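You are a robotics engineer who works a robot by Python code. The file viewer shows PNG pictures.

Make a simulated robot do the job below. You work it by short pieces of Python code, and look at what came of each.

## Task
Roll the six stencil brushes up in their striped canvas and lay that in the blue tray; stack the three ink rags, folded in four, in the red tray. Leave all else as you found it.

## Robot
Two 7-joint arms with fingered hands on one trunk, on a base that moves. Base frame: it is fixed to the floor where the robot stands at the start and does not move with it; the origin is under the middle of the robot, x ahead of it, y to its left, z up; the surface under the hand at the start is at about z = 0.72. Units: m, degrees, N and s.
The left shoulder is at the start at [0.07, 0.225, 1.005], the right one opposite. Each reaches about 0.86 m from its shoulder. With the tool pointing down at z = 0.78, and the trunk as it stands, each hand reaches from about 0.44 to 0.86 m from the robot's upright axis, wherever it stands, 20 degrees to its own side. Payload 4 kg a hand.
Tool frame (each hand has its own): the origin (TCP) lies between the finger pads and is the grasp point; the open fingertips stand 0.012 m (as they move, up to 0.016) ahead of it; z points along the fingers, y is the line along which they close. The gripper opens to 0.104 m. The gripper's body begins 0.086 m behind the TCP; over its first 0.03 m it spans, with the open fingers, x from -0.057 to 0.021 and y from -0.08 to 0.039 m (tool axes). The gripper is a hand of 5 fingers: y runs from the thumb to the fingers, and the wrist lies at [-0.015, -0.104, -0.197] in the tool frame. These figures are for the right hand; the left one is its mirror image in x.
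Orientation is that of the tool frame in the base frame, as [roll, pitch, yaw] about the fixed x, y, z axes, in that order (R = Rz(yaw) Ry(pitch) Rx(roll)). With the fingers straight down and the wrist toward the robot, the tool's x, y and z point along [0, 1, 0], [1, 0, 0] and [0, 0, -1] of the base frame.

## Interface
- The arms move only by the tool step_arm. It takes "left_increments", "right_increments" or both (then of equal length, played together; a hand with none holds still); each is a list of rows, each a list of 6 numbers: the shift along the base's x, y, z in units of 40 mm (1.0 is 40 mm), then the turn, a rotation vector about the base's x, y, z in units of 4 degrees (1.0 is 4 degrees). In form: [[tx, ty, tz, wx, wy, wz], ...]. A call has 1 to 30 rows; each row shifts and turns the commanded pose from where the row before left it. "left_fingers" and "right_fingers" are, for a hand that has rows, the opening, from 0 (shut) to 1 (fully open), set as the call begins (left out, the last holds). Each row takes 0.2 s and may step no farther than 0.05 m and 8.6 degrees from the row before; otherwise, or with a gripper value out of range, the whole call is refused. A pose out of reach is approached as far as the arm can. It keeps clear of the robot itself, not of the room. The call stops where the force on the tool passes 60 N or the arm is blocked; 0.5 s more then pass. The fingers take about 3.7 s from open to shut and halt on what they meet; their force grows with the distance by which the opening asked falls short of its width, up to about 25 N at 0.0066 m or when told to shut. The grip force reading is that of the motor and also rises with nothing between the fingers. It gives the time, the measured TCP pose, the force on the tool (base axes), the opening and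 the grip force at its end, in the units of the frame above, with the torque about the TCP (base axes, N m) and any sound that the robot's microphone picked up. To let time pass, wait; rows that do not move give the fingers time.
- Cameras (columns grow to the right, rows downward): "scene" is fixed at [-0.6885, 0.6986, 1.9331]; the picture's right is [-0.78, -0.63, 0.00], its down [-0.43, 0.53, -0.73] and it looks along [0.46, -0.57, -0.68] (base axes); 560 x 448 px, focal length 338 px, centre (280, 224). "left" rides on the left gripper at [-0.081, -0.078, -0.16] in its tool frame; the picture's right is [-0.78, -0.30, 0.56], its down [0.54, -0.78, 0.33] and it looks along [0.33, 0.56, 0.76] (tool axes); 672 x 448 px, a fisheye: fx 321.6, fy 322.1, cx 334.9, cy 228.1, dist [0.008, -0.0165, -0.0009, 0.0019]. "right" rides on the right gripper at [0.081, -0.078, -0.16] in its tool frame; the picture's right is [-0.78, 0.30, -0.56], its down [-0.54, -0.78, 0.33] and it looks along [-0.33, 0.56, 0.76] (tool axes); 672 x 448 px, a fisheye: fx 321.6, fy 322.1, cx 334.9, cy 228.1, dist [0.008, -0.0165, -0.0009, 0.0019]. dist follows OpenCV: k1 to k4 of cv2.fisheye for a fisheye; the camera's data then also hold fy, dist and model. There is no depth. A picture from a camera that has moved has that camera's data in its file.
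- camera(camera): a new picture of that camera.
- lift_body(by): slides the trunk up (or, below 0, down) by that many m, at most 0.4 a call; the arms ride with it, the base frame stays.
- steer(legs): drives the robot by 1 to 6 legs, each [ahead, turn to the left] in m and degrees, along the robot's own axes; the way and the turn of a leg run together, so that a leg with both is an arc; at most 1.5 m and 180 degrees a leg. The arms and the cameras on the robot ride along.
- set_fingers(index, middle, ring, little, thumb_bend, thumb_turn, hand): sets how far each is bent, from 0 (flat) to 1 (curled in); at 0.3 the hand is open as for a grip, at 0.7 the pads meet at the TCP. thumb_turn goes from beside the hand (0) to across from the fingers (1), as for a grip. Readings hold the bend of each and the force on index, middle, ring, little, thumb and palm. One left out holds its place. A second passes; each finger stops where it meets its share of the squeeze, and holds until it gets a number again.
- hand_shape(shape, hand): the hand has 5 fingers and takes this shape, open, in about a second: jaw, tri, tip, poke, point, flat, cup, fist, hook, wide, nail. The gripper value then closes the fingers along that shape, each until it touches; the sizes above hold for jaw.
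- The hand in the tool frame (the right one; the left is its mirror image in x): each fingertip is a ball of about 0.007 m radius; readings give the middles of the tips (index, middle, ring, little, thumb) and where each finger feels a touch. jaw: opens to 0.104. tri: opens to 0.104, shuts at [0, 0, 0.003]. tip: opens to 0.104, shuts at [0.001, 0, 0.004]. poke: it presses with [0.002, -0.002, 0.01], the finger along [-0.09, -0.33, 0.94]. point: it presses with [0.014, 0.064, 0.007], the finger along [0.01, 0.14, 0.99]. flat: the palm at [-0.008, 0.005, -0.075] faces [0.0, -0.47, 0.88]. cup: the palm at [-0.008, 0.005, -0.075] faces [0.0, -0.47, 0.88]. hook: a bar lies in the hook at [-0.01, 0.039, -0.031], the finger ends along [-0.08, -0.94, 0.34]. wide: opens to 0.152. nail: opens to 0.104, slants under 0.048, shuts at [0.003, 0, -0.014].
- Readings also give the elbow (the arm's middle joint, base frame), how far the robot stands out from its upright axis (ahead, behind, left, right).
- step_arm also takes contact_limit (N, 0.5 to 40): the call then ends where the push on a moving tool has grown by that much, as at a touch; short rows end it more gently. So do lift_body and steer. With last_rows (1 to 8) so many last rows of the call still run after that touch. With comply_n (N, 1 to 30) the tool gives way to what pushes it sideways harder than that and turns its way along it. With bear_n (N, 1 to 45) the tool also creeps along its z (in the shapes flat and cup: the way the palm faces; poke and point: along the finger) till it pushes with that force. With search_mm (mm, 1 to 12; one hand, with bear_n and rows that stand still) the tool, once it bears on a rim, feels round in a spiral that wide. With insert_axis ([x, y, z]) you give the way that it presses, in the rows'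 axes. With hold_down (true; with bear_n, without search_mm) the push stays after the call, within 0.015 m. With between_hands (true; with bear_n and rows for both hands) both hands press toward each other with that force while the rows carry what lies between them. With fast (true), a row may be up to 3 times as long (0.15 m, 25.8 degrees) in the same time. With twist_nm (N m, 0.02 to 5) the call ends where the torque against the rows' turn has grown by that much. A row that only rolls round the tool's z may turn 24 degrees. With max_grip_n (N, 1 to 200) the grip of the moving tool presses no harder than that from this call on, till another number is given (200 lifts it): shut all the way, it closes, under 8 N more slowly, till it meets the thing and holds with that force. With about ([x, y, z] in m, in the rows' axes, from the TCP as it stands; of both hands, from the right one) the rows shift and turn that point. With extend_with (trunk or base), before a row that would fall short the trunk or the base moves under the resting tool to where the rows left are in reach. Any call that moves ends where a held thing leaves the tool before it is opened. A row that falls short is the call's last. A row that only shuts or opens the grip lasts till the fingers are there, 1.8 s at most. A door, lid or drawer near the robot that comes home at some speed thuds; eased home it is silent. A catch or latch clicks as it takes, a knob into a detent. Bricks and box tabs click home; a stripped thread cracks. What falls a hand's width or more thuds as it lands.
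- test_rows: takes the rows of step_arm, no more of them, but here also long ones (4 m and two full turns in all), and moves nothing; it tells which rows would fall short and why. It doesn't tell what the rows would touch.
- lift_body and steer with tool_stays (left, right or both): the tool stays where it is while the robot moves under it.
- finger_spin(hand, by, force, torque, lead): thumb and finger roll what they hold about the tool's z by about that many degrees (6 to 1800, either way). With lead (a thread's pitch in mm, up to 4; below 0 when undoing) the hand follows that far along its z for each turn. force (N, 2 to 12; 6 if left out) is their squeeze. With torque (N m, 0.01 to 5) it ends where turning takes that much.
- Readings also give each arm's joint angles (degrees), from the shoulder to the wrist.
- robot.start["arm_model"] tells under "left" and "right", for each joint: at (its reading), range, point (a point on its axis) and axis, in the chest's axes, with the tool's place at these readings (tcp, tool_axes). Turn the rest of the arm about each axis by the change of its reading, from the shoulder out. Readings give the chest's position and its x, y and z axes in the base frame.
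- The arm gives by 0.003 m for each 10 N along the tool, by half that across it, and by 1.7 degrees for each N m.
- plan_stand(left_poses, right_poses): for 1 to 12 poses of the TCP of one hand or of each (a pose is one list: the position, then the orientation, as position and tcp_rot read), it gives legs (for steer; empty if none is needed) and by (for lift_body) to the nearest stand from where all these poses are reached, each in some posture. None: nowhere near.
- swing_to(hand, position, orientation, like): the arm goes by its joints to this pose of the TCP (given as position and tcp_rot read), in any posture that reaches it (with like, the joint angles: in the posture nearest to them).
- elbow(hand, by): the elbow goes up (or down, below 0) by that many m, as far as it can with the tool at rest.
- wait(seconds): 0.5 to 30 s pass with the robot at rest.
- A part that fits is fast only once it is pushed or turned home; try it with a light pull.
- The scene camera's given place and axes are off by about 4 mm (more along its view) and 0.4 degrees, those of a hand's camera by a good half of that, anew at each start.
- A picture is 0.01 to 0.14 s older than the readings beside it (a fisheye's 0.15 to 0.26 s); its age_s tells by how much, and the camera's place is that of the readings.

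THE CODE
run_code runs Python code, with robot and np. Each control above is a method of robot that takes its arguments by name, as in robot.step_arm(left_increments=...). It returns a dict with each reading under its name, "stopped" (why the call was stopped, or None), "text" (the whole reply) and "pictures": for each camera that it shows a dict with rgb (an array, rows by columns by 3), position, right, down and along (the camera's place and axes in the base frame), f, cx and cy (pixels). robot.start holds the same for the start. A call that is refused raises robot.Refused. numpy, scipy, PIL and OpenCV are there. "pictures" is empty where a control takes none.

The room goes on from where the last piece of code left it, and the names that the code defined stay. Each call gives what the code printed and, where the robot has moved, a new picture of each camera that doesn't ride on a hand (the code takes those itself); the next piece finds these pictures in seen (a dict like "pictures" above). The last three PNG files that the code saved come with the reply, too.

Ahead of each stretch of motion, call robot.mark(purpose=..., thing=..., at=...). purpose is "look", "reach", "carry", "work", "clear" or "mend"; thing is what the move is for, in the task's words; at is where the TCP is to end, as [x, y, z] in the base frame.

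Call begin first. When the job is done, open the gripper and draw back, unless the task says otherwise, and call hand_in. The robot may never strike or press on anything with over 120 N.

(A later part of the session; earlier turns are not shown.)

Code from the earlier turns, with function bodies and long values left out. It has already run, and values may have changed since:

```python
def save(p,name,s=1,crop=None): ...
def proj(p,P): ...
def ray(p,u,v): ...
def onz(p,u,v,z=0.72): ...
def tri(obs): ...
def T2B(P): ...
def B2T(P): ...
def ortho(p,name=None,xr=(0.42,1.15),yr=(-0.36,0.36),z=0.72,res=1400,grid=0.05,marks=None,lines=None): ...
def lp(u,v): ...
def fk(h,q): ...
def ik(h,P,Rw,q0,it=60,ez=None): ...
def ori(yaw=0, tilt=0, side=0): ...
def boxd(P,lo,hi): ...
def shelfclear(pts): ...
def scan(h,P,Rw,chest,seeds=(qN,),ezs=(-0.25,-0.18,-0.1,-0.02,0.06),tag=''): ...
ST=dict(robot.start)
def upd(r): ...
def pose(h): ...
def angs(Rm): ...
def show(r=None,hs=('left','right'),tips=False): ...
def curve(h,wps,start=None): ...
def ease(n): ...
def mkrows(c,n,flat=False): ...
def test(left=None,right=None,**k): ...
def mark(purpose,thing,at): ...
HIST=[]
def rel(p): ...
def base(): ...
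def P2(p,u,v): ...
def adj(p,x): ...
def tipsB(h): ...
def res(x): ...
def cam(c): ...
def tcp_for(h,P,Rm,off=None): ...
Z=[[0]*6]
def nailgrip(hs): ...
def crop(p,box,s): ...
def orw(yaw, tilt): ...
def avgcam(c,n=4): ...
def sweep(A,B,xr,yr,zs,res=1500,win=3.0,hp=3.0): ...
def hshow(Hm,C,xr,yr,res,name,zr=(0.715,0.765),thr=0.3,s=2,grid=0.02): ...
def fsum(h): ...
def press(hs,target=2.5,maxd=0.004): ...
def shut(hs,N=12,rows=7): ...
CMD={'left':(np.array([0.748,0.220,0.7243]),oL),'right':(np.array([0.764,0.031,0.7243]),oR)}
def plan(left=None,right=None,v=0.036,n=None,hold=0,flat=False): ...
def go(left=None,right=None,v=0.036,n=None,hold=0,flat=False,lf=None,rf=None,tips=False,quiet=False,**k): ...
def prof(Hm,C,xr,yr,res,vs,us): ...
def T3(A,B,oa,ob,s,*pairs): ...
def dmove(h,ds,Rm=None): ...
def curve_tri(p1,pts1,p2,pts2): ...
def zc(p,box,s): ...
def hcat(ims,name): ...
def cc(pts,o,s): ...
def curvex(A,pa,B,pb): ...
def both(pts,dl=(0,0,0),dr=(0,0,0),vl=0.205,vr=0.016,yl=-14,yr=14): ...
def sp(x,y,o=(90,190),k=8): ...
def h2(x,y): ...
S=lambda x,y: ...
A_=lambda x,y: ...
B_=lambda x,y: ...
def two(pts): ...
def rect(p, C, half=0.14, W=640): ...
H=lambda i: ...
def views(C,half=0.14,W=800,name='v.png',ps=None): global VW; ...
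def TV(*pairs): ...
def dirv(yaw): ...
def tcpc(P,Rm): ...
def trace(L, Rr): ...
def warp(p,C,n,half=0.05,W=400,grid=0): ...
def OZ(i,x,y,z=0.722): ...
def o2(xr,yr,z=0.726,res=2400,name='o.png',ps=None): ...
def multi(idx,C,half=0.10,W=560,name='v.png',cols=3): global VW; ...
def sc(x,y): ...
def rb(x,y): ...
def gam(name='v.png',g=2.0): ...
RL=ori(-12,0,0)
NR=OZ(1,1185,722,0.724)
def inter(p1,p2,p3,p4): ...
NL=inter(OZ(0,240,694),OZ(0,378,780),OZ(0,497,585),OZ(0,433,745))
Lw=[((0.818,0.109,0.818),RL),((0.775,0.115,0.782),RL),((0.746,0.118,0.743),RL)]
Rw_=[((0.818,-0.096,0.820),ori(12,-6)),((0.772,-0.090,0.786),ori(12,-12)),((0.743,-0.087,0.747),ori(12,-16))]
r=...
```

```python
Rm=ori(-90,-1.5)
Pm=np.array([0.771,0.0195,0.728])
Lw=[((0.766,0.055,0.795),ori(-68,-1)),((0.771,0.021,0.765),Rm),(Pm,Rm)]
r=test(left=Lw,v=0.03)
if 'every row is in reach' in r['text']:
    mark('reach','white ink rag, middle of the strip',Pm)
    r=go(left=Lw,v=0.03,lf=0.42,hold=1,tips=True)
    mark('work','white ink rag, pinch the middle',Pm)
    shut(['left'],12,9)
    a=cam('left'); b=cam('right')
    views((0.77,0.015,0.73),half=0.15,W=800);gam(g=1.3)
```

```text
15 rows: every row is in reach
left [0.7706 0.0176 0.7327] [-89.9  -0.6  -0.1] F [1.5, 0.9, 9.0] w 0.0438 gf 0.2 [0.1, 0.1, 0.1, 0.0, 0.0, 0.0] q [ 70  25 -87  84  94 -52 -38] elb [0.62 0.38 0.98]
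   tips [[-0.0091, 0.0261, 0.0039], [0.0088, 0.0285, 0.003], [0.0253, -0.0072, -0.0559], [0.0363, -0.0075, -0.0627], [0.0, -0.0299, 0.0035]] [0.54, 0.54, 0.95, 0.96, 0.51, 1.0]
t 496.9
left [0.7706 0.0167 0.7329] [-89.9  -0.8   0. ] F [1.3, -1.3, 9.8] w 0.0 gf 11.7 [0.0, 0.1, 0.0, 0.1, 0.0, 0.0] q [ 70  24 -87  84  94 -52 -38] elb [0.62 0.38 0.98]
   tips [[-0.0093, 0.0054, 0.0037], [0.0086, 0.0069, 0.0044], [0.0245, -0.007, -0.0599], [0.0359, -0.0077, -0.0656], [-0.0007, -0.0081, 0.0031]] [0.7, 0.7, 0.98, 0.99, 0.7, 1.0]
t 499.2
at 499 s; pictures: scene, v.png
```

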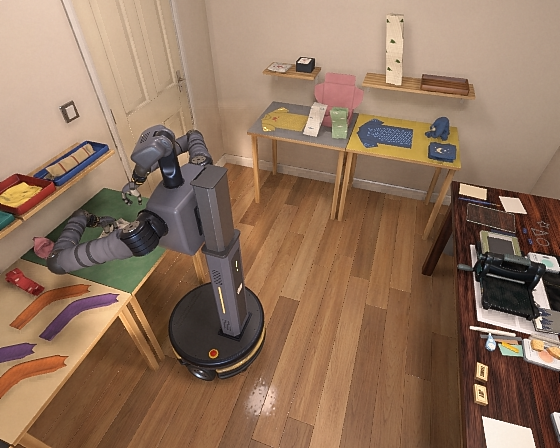

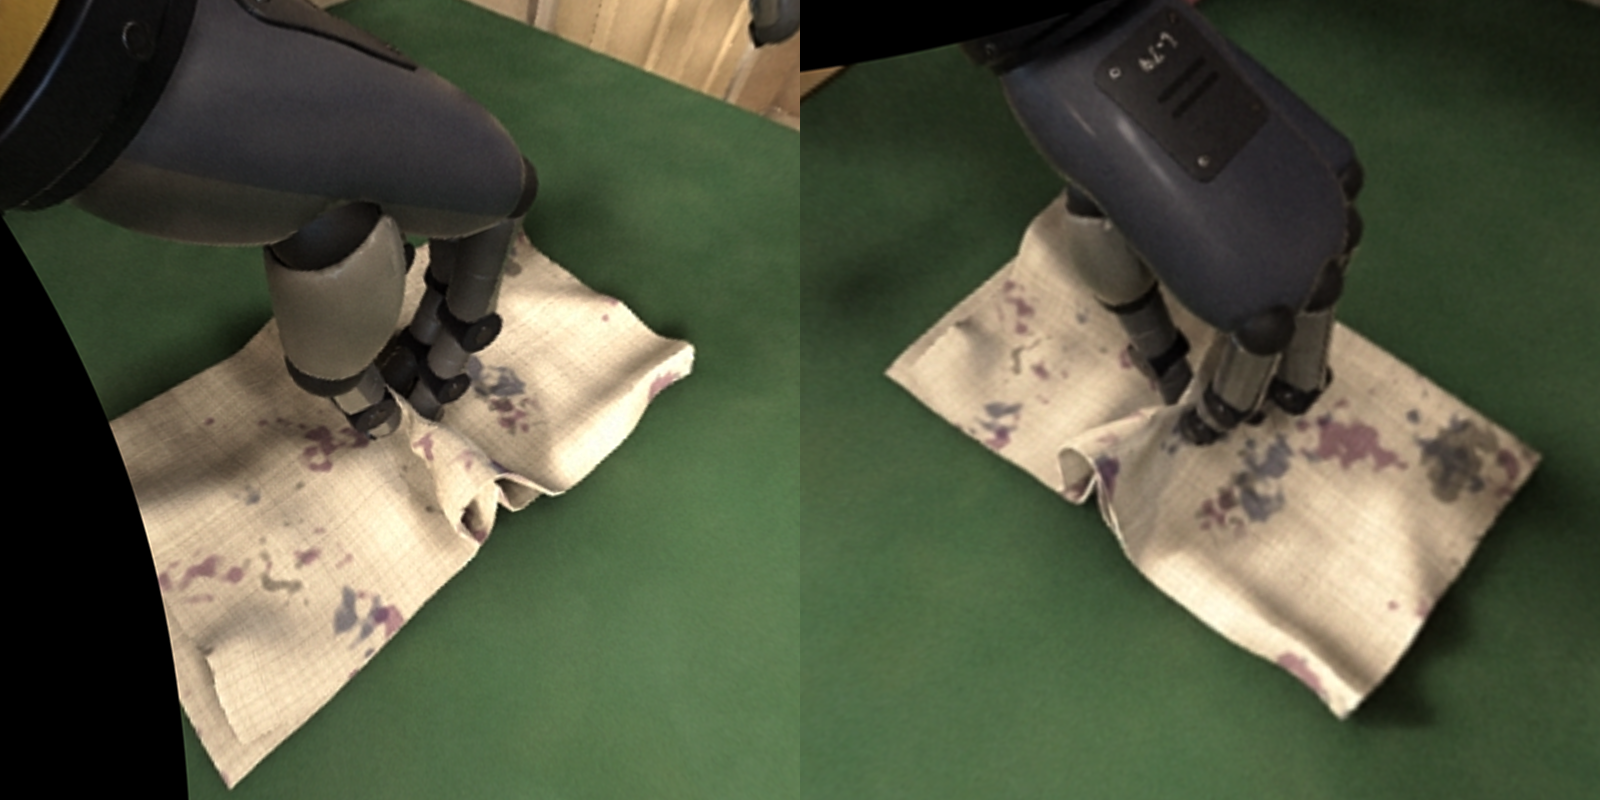

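```python
CMD.pop('left',None)
mark('work','white ink rag, second fold',(0.771,0.02,0.885))
r=go(left=[((0.771,0.017,0.78),ori(-90,0)),((0.771,0.02,0.88),ori(-88,0))],v=0.022,tips=True,hold=1)
a=cam('left'); b=cam('right')
views((0.77,0.02,0.81),half=0.11,W=800);gam(g=1.3)
```

```text
left [0.7714 0.0225 0.875 ] [-88.1  -0.6  -0.1] F [-0.3, -0.9, -2.6] w 0.0 gf 12.2 [0.1, 0.1, 0.0, 0.0, 0.1, 0.0] q [ 82  28 -81  92  99 -63 -28] elb [0.63 0.39 1.05]
   tips [[-0.0093, 0.0054, 0.0037], [0.0086, 0.0069, 0.0044], [0.024, -0.0041, -0.0653], [0.036, -0.0051, -0.0707], [-0.0007, -0.0081, 0.0031]] [0.7, 0.7, 1.0, 1.0, 0.7, 1.0]
t 501.4
at 502 s; pictures: scene, v.png
```

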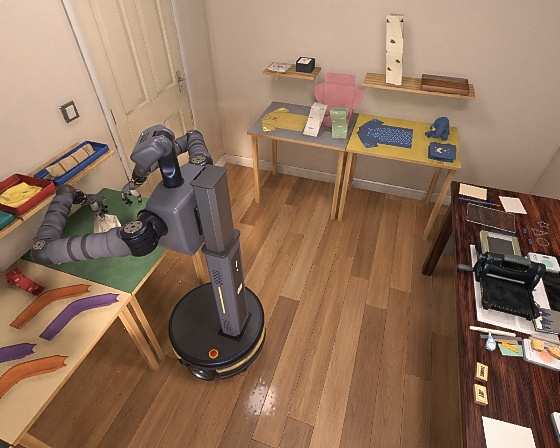

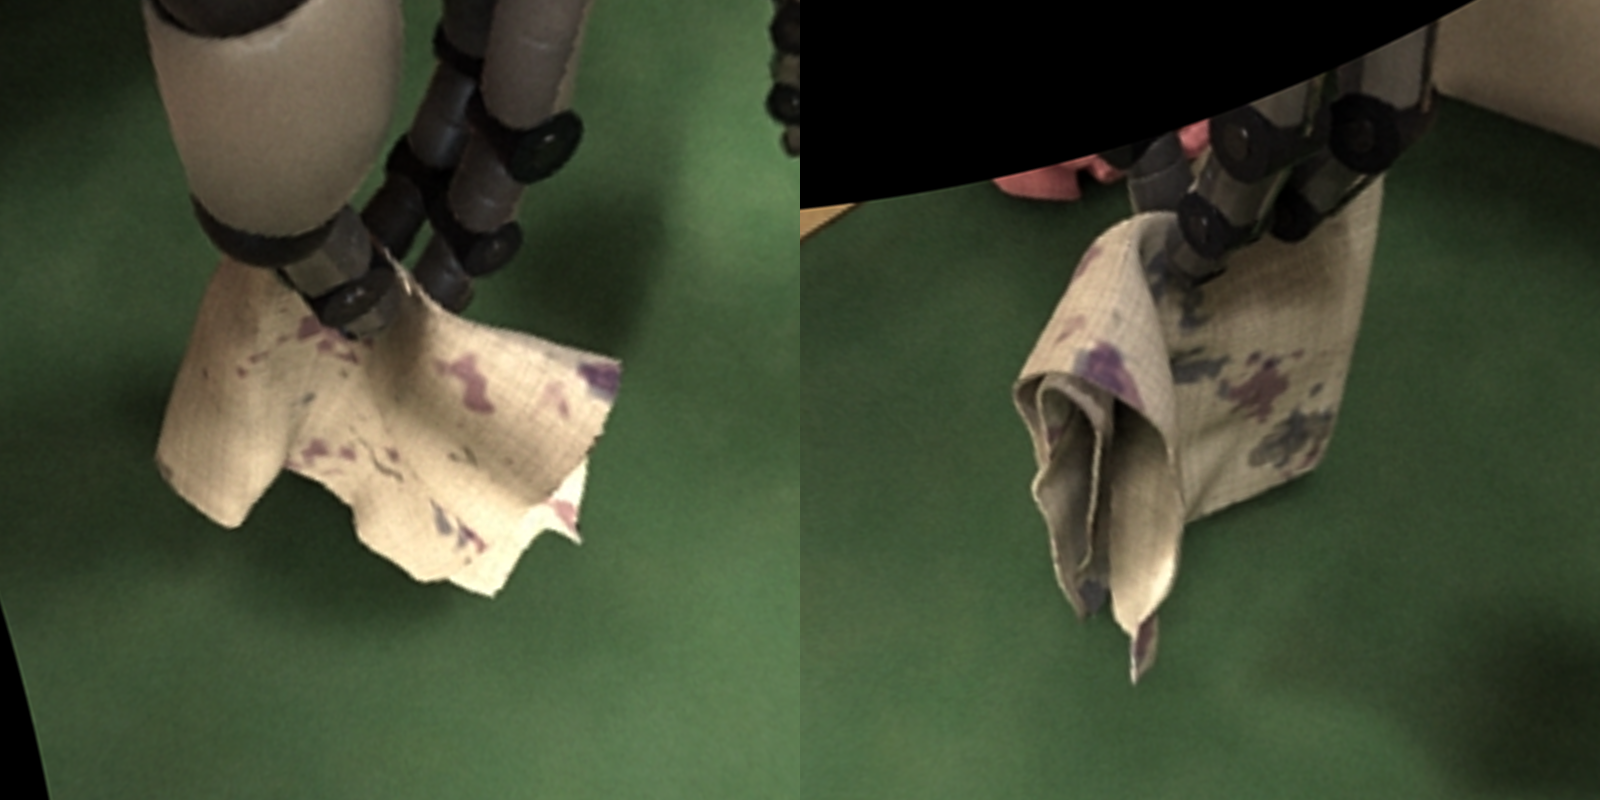

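```python
mark('carry','white ink rag to the red tray',(1.022,0.18,1.088))
r=robot.lift_body(by=0.26);upd(r);CMD.clear()
Lw=[((0.785,0.105,1.145),ori(-48,0)),((0.828,0.172,1.15),ori(-8,0)),((0.89,0.180,1.140),ori(0,0)),((0.95,0.180,1.128),ori(0,0)),((0.995,0.180,1.113),ori(0,-2)),((1.022,0.180,1.088),ori(0,-4))]
r=test(left=Lw,v=0.028)
if 'every row is in reach' in r['text']:
    r=go(left=Lw,v=0.028)
    a=cam('left')
    save(a,'a.png',1.8)
    o2((0.85,1.12),(0.05,0.30),z=1.066,res=3000,ps=(a,))
```

```text
24 rows: every row is in reach
left [1.0211 0.1807 1.0886] [-0.1 -4.   0.2] F [3.3, 1.8, -2.2] w 0.0 gf 12.5 [0.0, 0.0, 0.0, 0.1, 0.0, 0.0] q [ 83  16 -84  44  64 -60  34] elb [0.65 0.33 1.31]
t 512.3
at 512 s; pictures: scene, a.png, o.png
```

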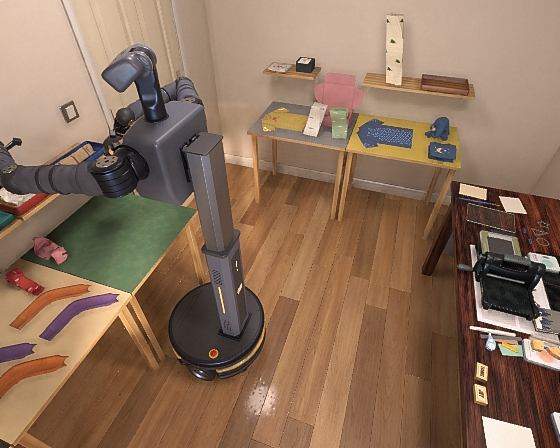

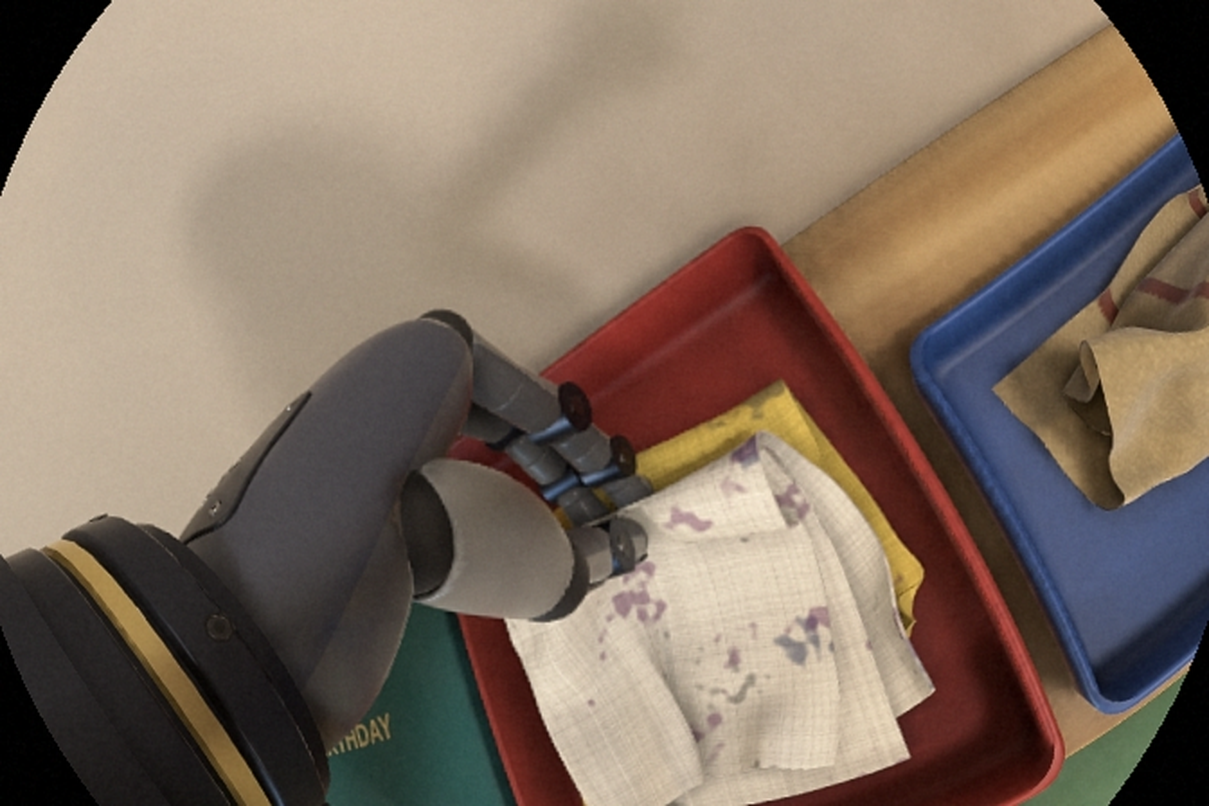

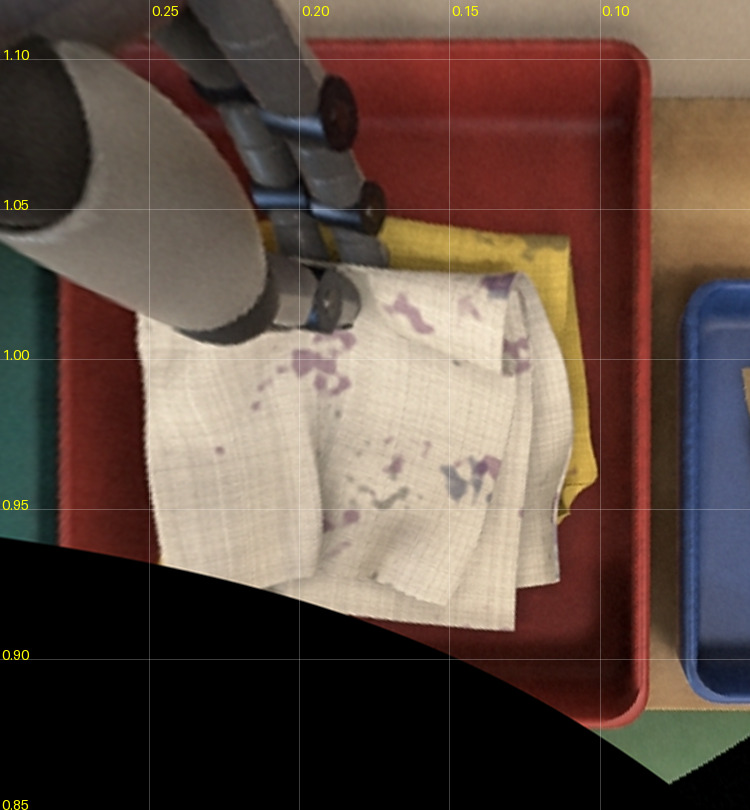

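```python
mark('clear','white ink rag',(0.93,0.19,1.16))
r=robot.step_arm(left_increments=Z*2,left_fingers=0.33);upd(r)
r=go(left=[((1.021,0.18,1.118),ori(0,-3)),((0.99,0.185,1.152),ori(0,0)),((0.93,0.19,1.165),ori(0,0))],v=0.028)
a=cam('left')
save(a,'a.png',1.8)
o2((0.85,1.12),(0.05,0.30),z=1.066,res=3000,ps=(a,))
```

```text
left [0.9299 0.1902 1.1649] [-0.  -0.  -0.1] F [4.8, 1.8, -3.5] w 0.0348 gf 0.0 [0.1, 0.0, 0.0, 0.0, 0.0, 0.0] q [ 89  35 -86  85  60 -70  54] elb [0.61 0.43 1.34]
t 515.5
at 515 s; pictures: scene, a.png, o.png
```

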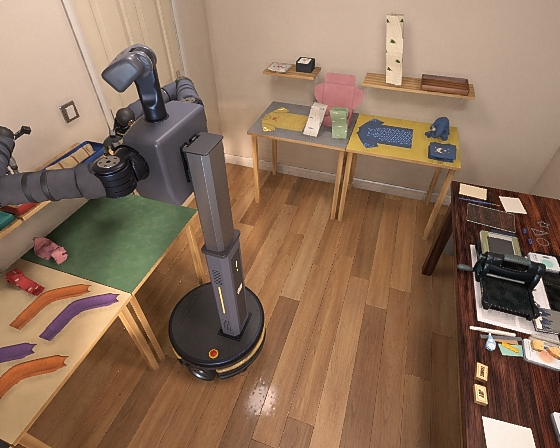

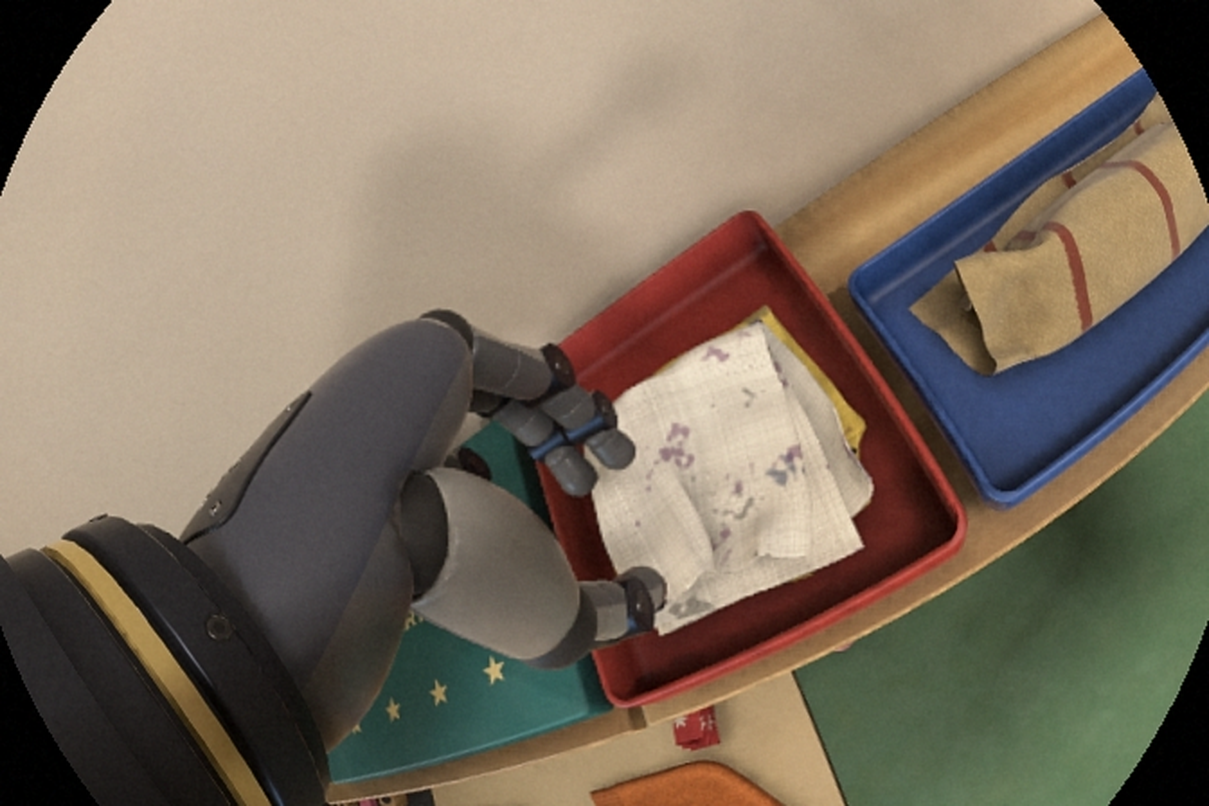

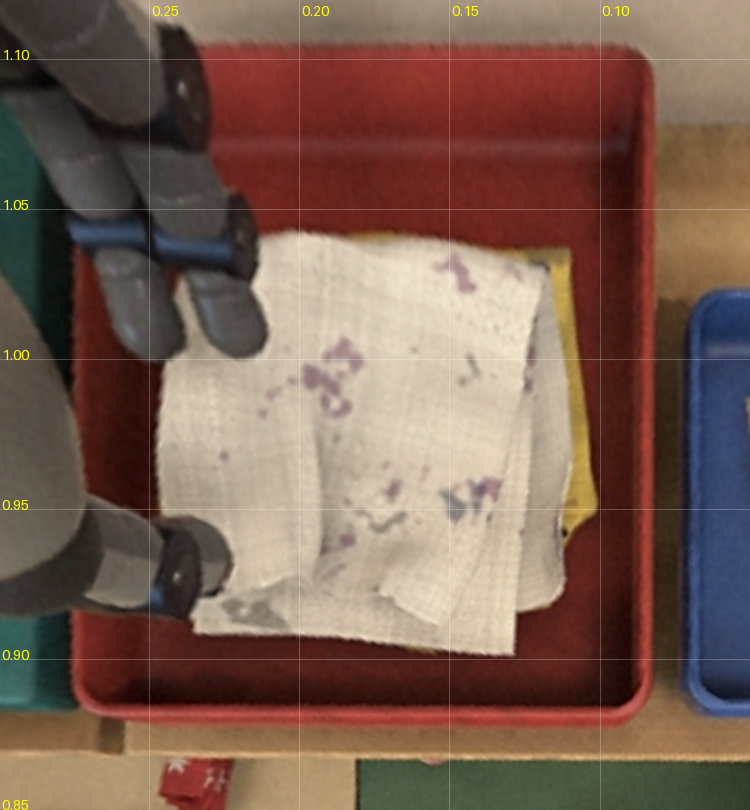

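```python
mark('clear','red tray',(0.755,0.25,0.87))
r=go(left=[((0.83,0.22,1.158),ori(0,0)),((0.755,0.27,1.13),ori(0,0))],v=0.036,quiet=True)
r=robot.lift_body(by=-0.26);show(r);CMD.clear();base()
a=avgcam('left'); b=avgcam('right')
cands=[(i,np.round(B2T(p['position']),2)) for i,(c,p) in enumerate(HIST) if c!='scene' and i>205 and 20<proj(p,T2B([0.9,0.22,0.73]))[0]<650 and 20<proj(p,T2B([0.9,0.22,0.73]))[1]<430 and B2T(p['position'])[2]<1.1]
print(cands)
save(a,'a.png',1.8)
```

```text
left [0.755  0.2695 0.8715] [-0.  -0.1 -0.1] F [5.8, 2.9, -3.4] w 0.0348 gf 0.1 [0.1, 0.0, 0.0, 0.0, 0.1, 0.0] q [ 85  65 -88 127  53 -73  67] elb [0.49 0.55 1.07]
right [ 0.7253 -0.1397  0.8306] [11.9 -3.2  0.1] F [1.0, 0.4, -0.4] w 0.0356 gf 0.1 [0.1, 0.0, 0.0, 0.0, 0.0, 0.0] q [  84   57  -95  128 -129   68 -114] elb [ 0.52 -0.46  1.07]
t 521.0
base [0.256 0.032] -0.3 chest [0.257 0.035 1.086]
[(218, array([0.76, 0.04, 1.  ])), (219, array([ 0.76, -0.04,  1.02])), (220, array([0.76, 0.04, 1.  ])), (221, array([ 0.76, -0.04,  1.02])), (222, array([0.65, 0.05, 0.9 ])), (224, array([0.67, 0.05, 0.9 ])), (226, array([0.66, 0.06, 0.97])), (249, array([0.66, 0.13, 1.03])), (251, array([0.66, 0.13, 1.03])), (252, array([0.77, 0.1 , 0.97])), (253, array([0.77, 0.1 , 0.97])), (254, array([0.66, 0.13, 1.03])), (255, array([0.83, 0.12, 0.91])), (256, array([0.66, 0.13, 1.03])), (257, array([0.83, 0.12, 0.91])), (258, array([0.66, 0.13, 1.03])), (259, array([0.77, 0.09, 0.95])), (283, array([0.57, 0.05, 1.03])), (285, array([0.57, 0.05, 1.03])), (287, array([0.57, 0.05, 1.03])), (289, array([ 0.61, -0.01,  1.02])), (291, array([ 0.61, -0.01,  1.02])), (298, array([0.76, 0.04, 1.  ])), (299, array([ 0.76, -0.04,  1.01])), (300, array([0.66, 0.05, 0.9 ])), (302, array([0.65, 0.07, 0.97])), (310, array([0.68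, 0.19, 1.03]))]
at 521 s; pictures: scene, a.png
```

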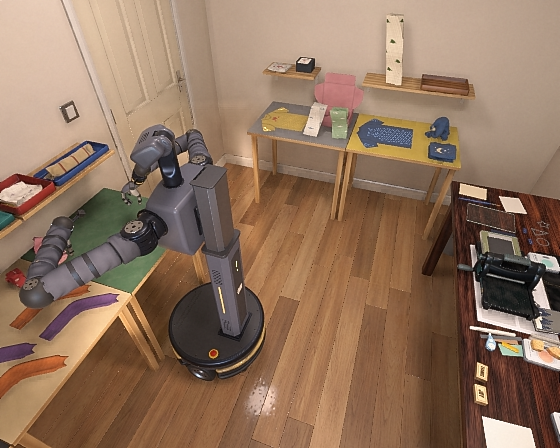

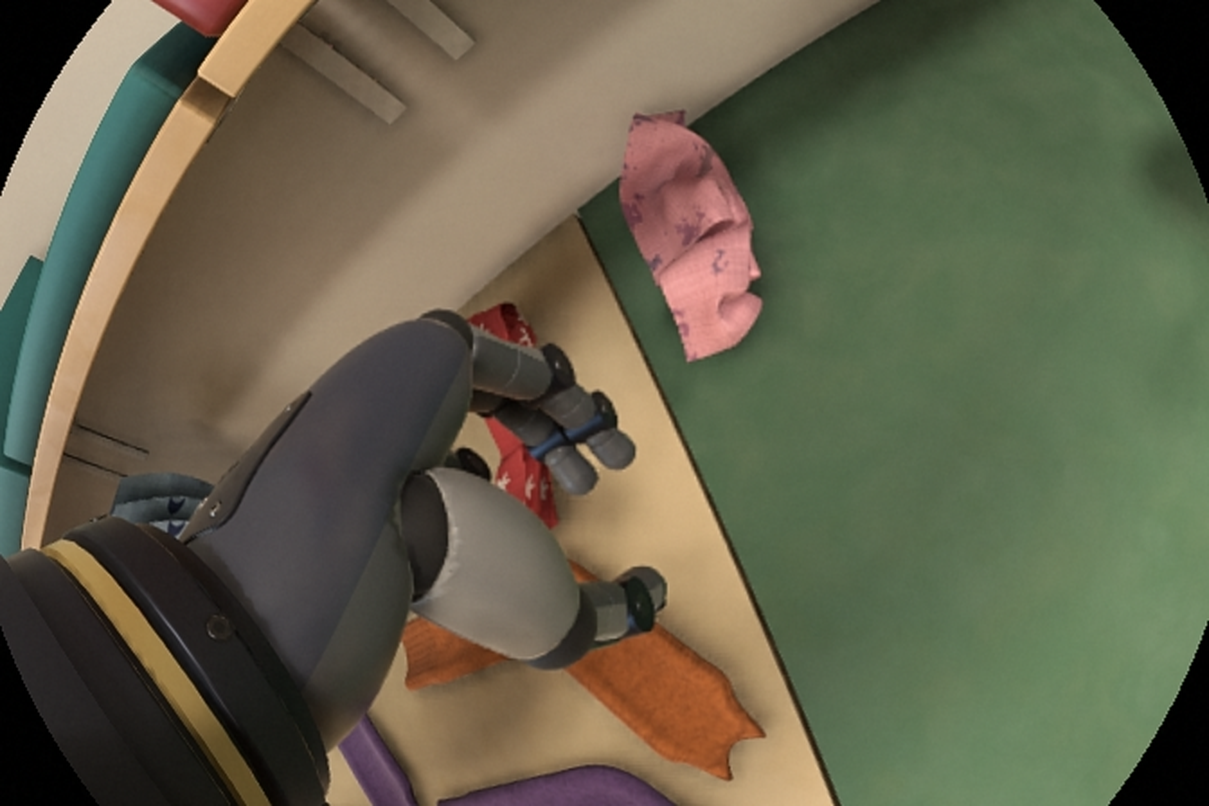

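```python
multi([310,255,253,259,226,216],(0.915,0.225,0.73),half=0.06)
```

```text
at 521 s; pictures: v.png
```

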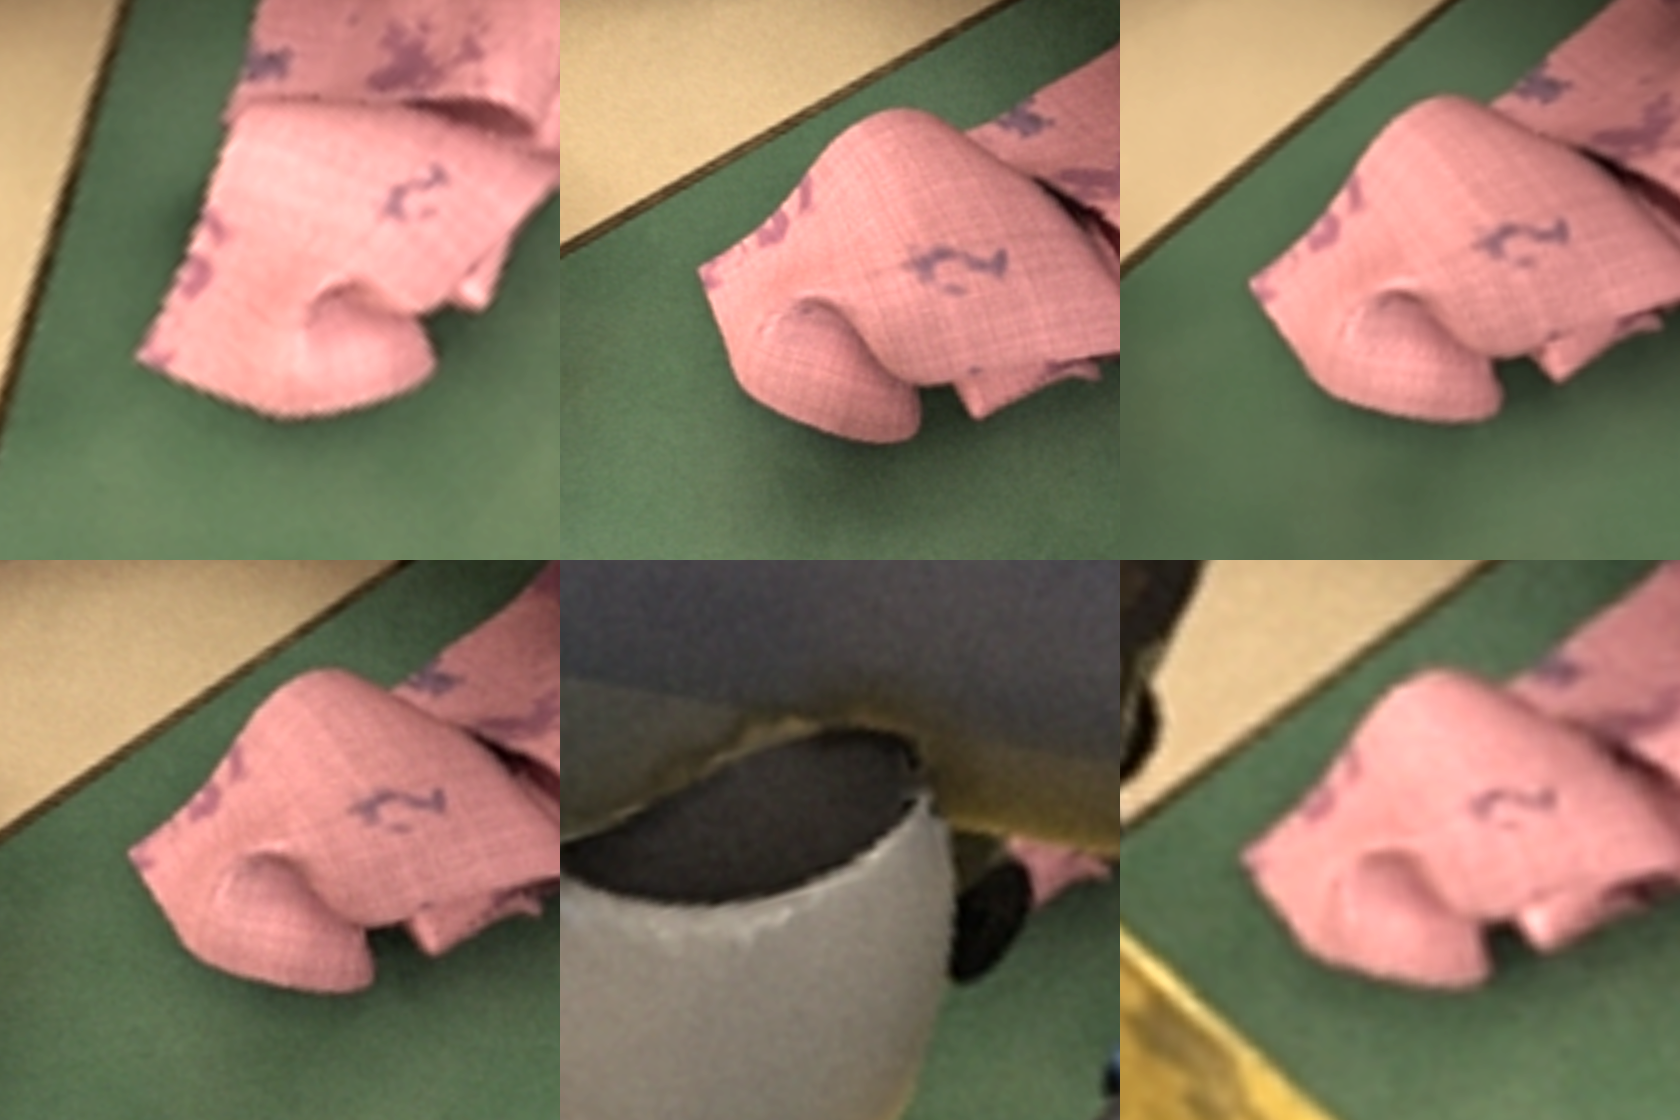

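```python
o=TV(('tip',136,356,698,270,1250,284),('st1',195,277,772,230,1322,232),('st2',215,225,805,195,1355,190),('hook',415,195,960,265,1525,238),('ne',275,415,738,378,1315,385),('nose',437,358,915,432,1500,412),('dent',340,290,812,300,1400,293),('top',245,105,895,110,1440,97))
for yaw in (35,20,10,0,-10):
    Rm=ori(yaw,-1.5);P_=np.array([0.905,0.24,0.729])
    print(yaw,end=' ');r=test(right=[((0.80,0.05,0.80),ori(15,0)),(P_+[-0.01,-0.01,0.04],Rm),(P_,Rm)],v=0.04)
```

```text
tip [0.8969 0.2532 0.7215] [-0.1 -0.2]
st1 [0.9103 0.2426 0.7346] [-0.6 -0.4]
st2 [0.9173 0.2392 0.7442] [-0.6 -0.5]
hook [0.9214 0.1983 0.7565] [-0.8 -0.6]
ne [0.8847 0.2219 0.7252] [-1.  -0.4]
nose [0.9054 0.19   0.7228] [-0.6 -0.3]
dent [0.8967 0.2103 0.754 ] [-0.8 -0.7]
top [0.9401 0.2361 0.7569] [-0.2 -0.4]
35 14 rows: right hand would fall short: row 13, 14 (row 13: the arm would meet the robot's body; short by 0.016 m and 0.0 degrees; the last pose is in reach with the trunk moved by -0.1 m; with extend_with the robot looks for a place from which the rows are in reach)
20 14 rows: right hand would fall short: row 13, 14 (row 13: the arm would meet the robot's body; short by 0.025 m and 0.0 degrees; no clear posture reaches the last pose from here; it does with the base 0.1 m ahead and 0.0 to the left; it does with the tool turned by [30.0, -2.0, -1.0] degrees about the base axes; with extend_with the robot looks for a place from which the rows are in reach)
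10 14 rows: right hand would fall short: row 12, 13, 14 (row 12: the arm is stretched; short by 0.009 m and 0.0 degrees; no clear posture reaches the last pose from here; it does with the base 0.1 m ahead and 0.0 to the left; it does with the tool turned by [29.0, -8.0, -1.0] degrees about the base axes; with extend_with the robot looks for a place from which the rows are in reach)
0 14 rows: right hand would fall short: row 12, 13, 14 (row 12: the arm would meet the robot's body; short by 0.02 m and 2.0 degrees; no clear posture reaches the last pose from here; it does with the base 0.1 m ahead and 0.0 to the left and the trunk moved by -0.3; it does with the tool turned by [27.0, -13.0, -1.0] degrees about the base axes; with extend_with the robot looks for a place from which the rows are in reach)
-10 14 rows: right hand would fall short: row 12, 13, 14 (row 12: the arm would meet the robot's body; short by 0.03 m and 5.0 degrees; no clear posture reaches the last pose from here; it does with the base 0.2 m ahead and 0.0 to the left; with extend_with the robot looks for a place from which the rows are in reach)
at 521 s; pictures: scene
```

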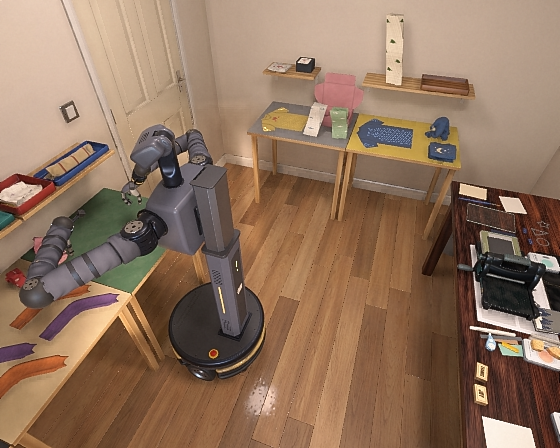

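```python
Rm=ori(-78,-1.5)
Pw=np.array([0.8965,0.2565,0.7285])+dirv(-78)*0.0205
Lw=[((0.80,0.265,0.805),ori(-40,-1)),((0.865,0.255,0.772),ori(-72,-1.5)),((0.896,0.243,0.760),Rm),(Pw,Rm)]
r=test(left=Lw,v=0.028)
q=ST['left_joint angles']
for P_,R_ in Lw:
    for ez in (-0.12,-0.03):
        q_,e=ik('left',np.array(P_)-np.array([0.257,0.035,1.086]),R_,q,ez=ez,it=150);pts=fk('left',q_)[2]+[0.257,0.035,1.086]
        print(np.round(q_),round(e,4),'elb',np.round(pts[3],3),'wr',np.round(pts[5],3),round(shelfclear(pts),3))
```

```text
18 rows: every row is in reach
[ 49.  56. -51. 105.  70. -62.  -0.] 0.0001 elb [0.484 0.525 0.966] wr [0.732 0.341 1.004] 0.09
[ 80.  61. -92. 105.  79. -45.   6.] 0.0 elb [0.499 0.54  1.056] wr [0.732 0.341 1.004] 0.09
[ 60.  41. -59.  72.  93. -69. -52.] 0.0 elb [0.558 0.463 0.966] wr [0.849 0.354 0.972] 0.01
[  84.   44. -101.   72.  122.  -52.  -59.] 0.0 elb [0.575 0.476 1.056] wr [0.849 0.354 0.972] 0.01
[ 63.  32. -58.  56.  94. -74. -65.] 0.0 elb [0.589 0.421 0.966] wr [0.89  0.343 0.96 ] 0.013
[  85.   35. -107.   56.  134.  -56.  -73.] 0.0001 elb [0.608 0.431 1.056] wr [0.89  0.343 0.96 ] 0.007
[ 64.  30. -65.  51.  99. -69. -69.] 0.0 elb [0.596 0.411 0.966] wr [0.895 0.337 0.928] 0.042
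[  86.   30. -118.   51.  146.  -52.  -81.] 0.0001 elb [0.621 0.408 1.056] wr [0.895 0.337 0.928] 0.03
at 521 s; pictures: scene
```

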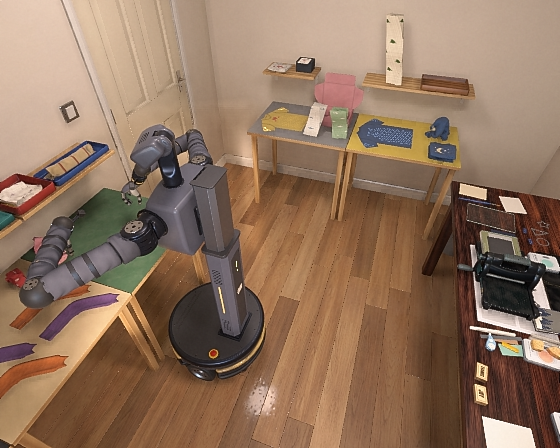

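```python
Rm=ori(-74,-1.5)
Pw=np.array([0.8955,0.2565,0.7285])+dirv(-74)*0.0205
Lw=[((0.795,0.268,0.795),ori(-38,-1)),((0.855,0.262,0.757),ori(-66,-1.5)),((0.893,0.247,0.750),Rm),(Pw,Rm)]
for P_,R_ in Lw:
    q_,e=ik('left',np.array(P_)-np.array([0.257,0.035,1.086]),R_,q,ez=-0.06,it=150);pts=fk('left',q_)[2]+[0.257,0.035,1.086];print(round(shelfclear(pts),3),end=' ')
r=test(left=Lw,v=0.028)
if 'every row is in reach' in r['text']:
    mark('reach','pink ink rag, corner',Pw)
    r=go(left=Lw,v=0.028,lf=0.25,hold=1,tips=True)
    a=cam('left')
    views((0.90,0.235,0.73),half=0.05,W=800,ps=(a,))
```

```text
0.101 0.034 0.021 0.037 17 rows: every row is in reach
left [0.9016 0.2363 0.7322] [-74.2  -0.9   0. ] F [-0.1, 0.6, 9.3] w 0.0261 gf 0.0 [0.1, 0.1, 0.1, 0.1, 0.0, 0.1] q [ 71  34 -83  54 113 -59 -66] elb [0.6  0.43 1.  ]
   tips [[-0.0085, 0.0179, 0.0034], [0.0094, 0.0182, 0.0027], [0.0252, -0.0073, -0.0555], [0.0363, -0.0084, -0.0622], [-0.0001, -0.0211, 0.0032]] [0.62, 0.62, 0.95, 0.96, 0.6, 1.0]
t 525.1
at 525 s; pictures: scene, v.png
```

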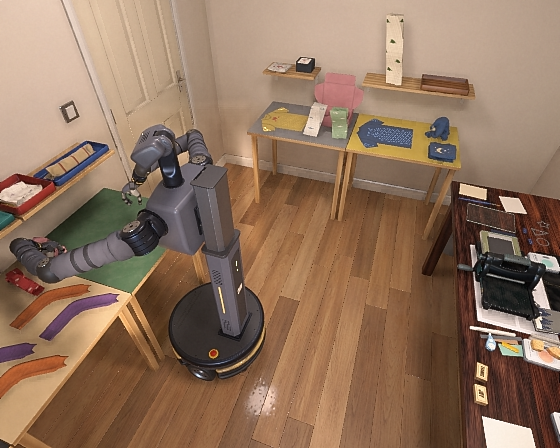

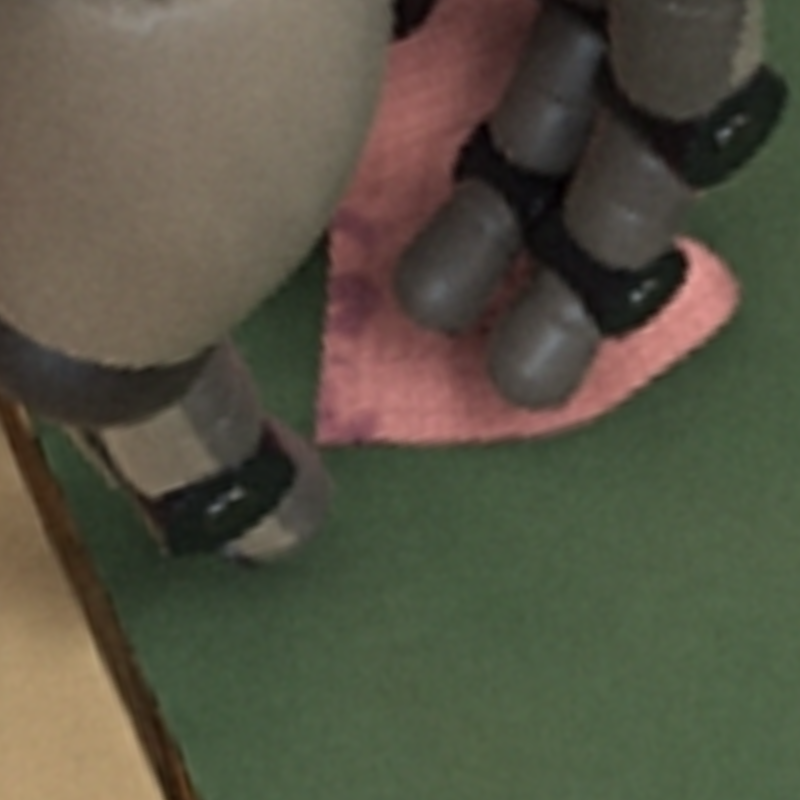

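```python
tp=OZ(0,317,443,0.723);OZ(0,330,250,0.728);OZ(0,540,435,0.723)
p,Rm_=pose('left')
for t in ST['left_fingertips']: print(np.round(p+Rm_@np.array(t),4))
print(np.round(Rm_.T@(tp-p),4))
```

```text
[0.9031 0.2453 0.723 ]
[0.9271 0.2315 0.728 ]
[0.891  0.2194 0.723 ]
[0.8983 0.2168 0.7285]
[0.9156 0.2214 0.7292]
[0.9241 0.2493 0.7878]
[0.9345 0.2533 0.7945]
[0.8957 0.2566 0.7293]
[ 0.0039 -0.0081  0.0093]
at 525 s; pictures: none, as the robot has not moved
```

```python
Pn=np.array([0.9015,0.2455,0.7292])+dirv(-74)*0.021
mark('mend','pink ink rag, set the thumb on the tip',Pn)
CMD.pop('left',None)
r=go(left=[((0.9016,0.236,0.748),Rm),(Pn+[0,0,0.024],Rm)],v=0.015,lf=0.28)
a=cam('left')
views((0.90,0.235,0.73),half=0.05,W=800,ps=(a,))
p,Rm_=pose('left');th=p+Rm_@np.array(ST['left_fingertips'][4]);th[2]=0.722
uv=proj(a,T2B(th));print(th,uv)
```

```text
left [0.9076 0.2253 0.7481] [-73.8  -1.9  -0.1] F [-0.3, 0.6, -0.5] w 0.0302 gf 0.2 [0.0, 0.1, 0.0, 0.0, 0.0, 0.0] q [ 75  33 -86  55 114 -59 -63] elb [0.61 0.42 1.01]
t 526.0
[0.90224557 0.24779281 0.722     ] [371.13801801 327.24168622]
at 526 s; pictures: scene, v.png
```

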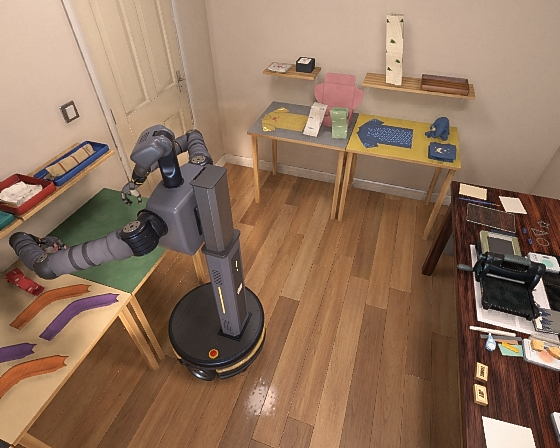

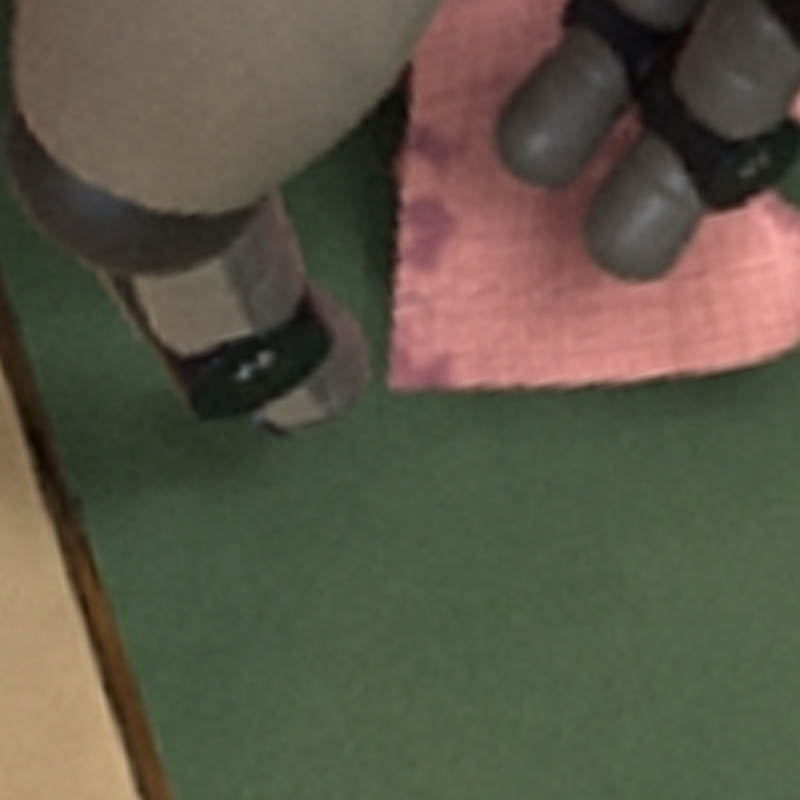

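```python
tp=OZ(0,390,388,0.722);OZ(0,398,200,0.728);OZ(0,700,378,0.724)
print(np.round(Rm_.T@(tp-p),4))
save(a,'a.png',4,crop=(300,180,520,380))
```

```text
[0.906  0.2339 0.722 ]
[0.9295 0.2234 0.728 ]
[0.8914 0.1963 0.724 ]
[ 0.0009 -0.0078  0.0264]
at 526 s; pictures: a.png
```

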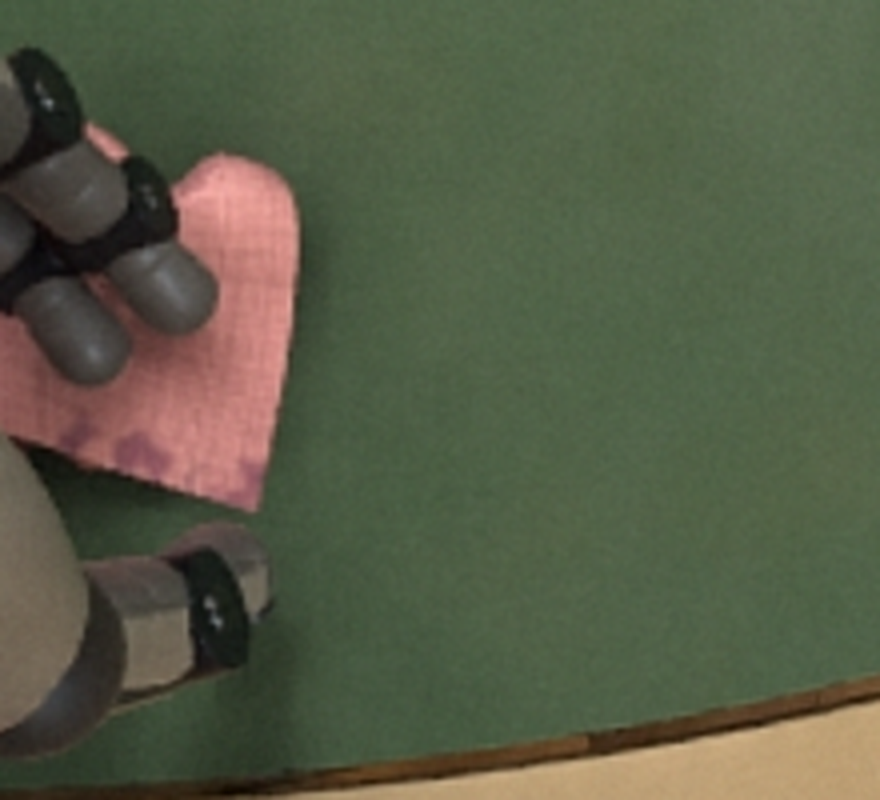

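```python
mark('reach','pink ink rag, second corner',(0.74,-0.04,0.865))
r=go(right=[((0.74,-0.04,0.865),ori(30,0))],v=0.03)
a=avgcam('left'); b=avgcam('right',8)
views((0.905,0.225,0.735),half=0.05,W=800)
```

```text
right [ 0.7396 -0.0399  0.8653] [29.7 -0.2 -0.2] F [0.4, 0.6, -0.8] w 0.0356 gf 0.0 [0.0, 0.0, 0.0, 0.0, 0.0, 0.0] q [  88   43  -92  123 -123   66 -124] elb [ 0.58 -0.4   1.07]
t 527.4
at 527 s; pictures: scene, v.png
```

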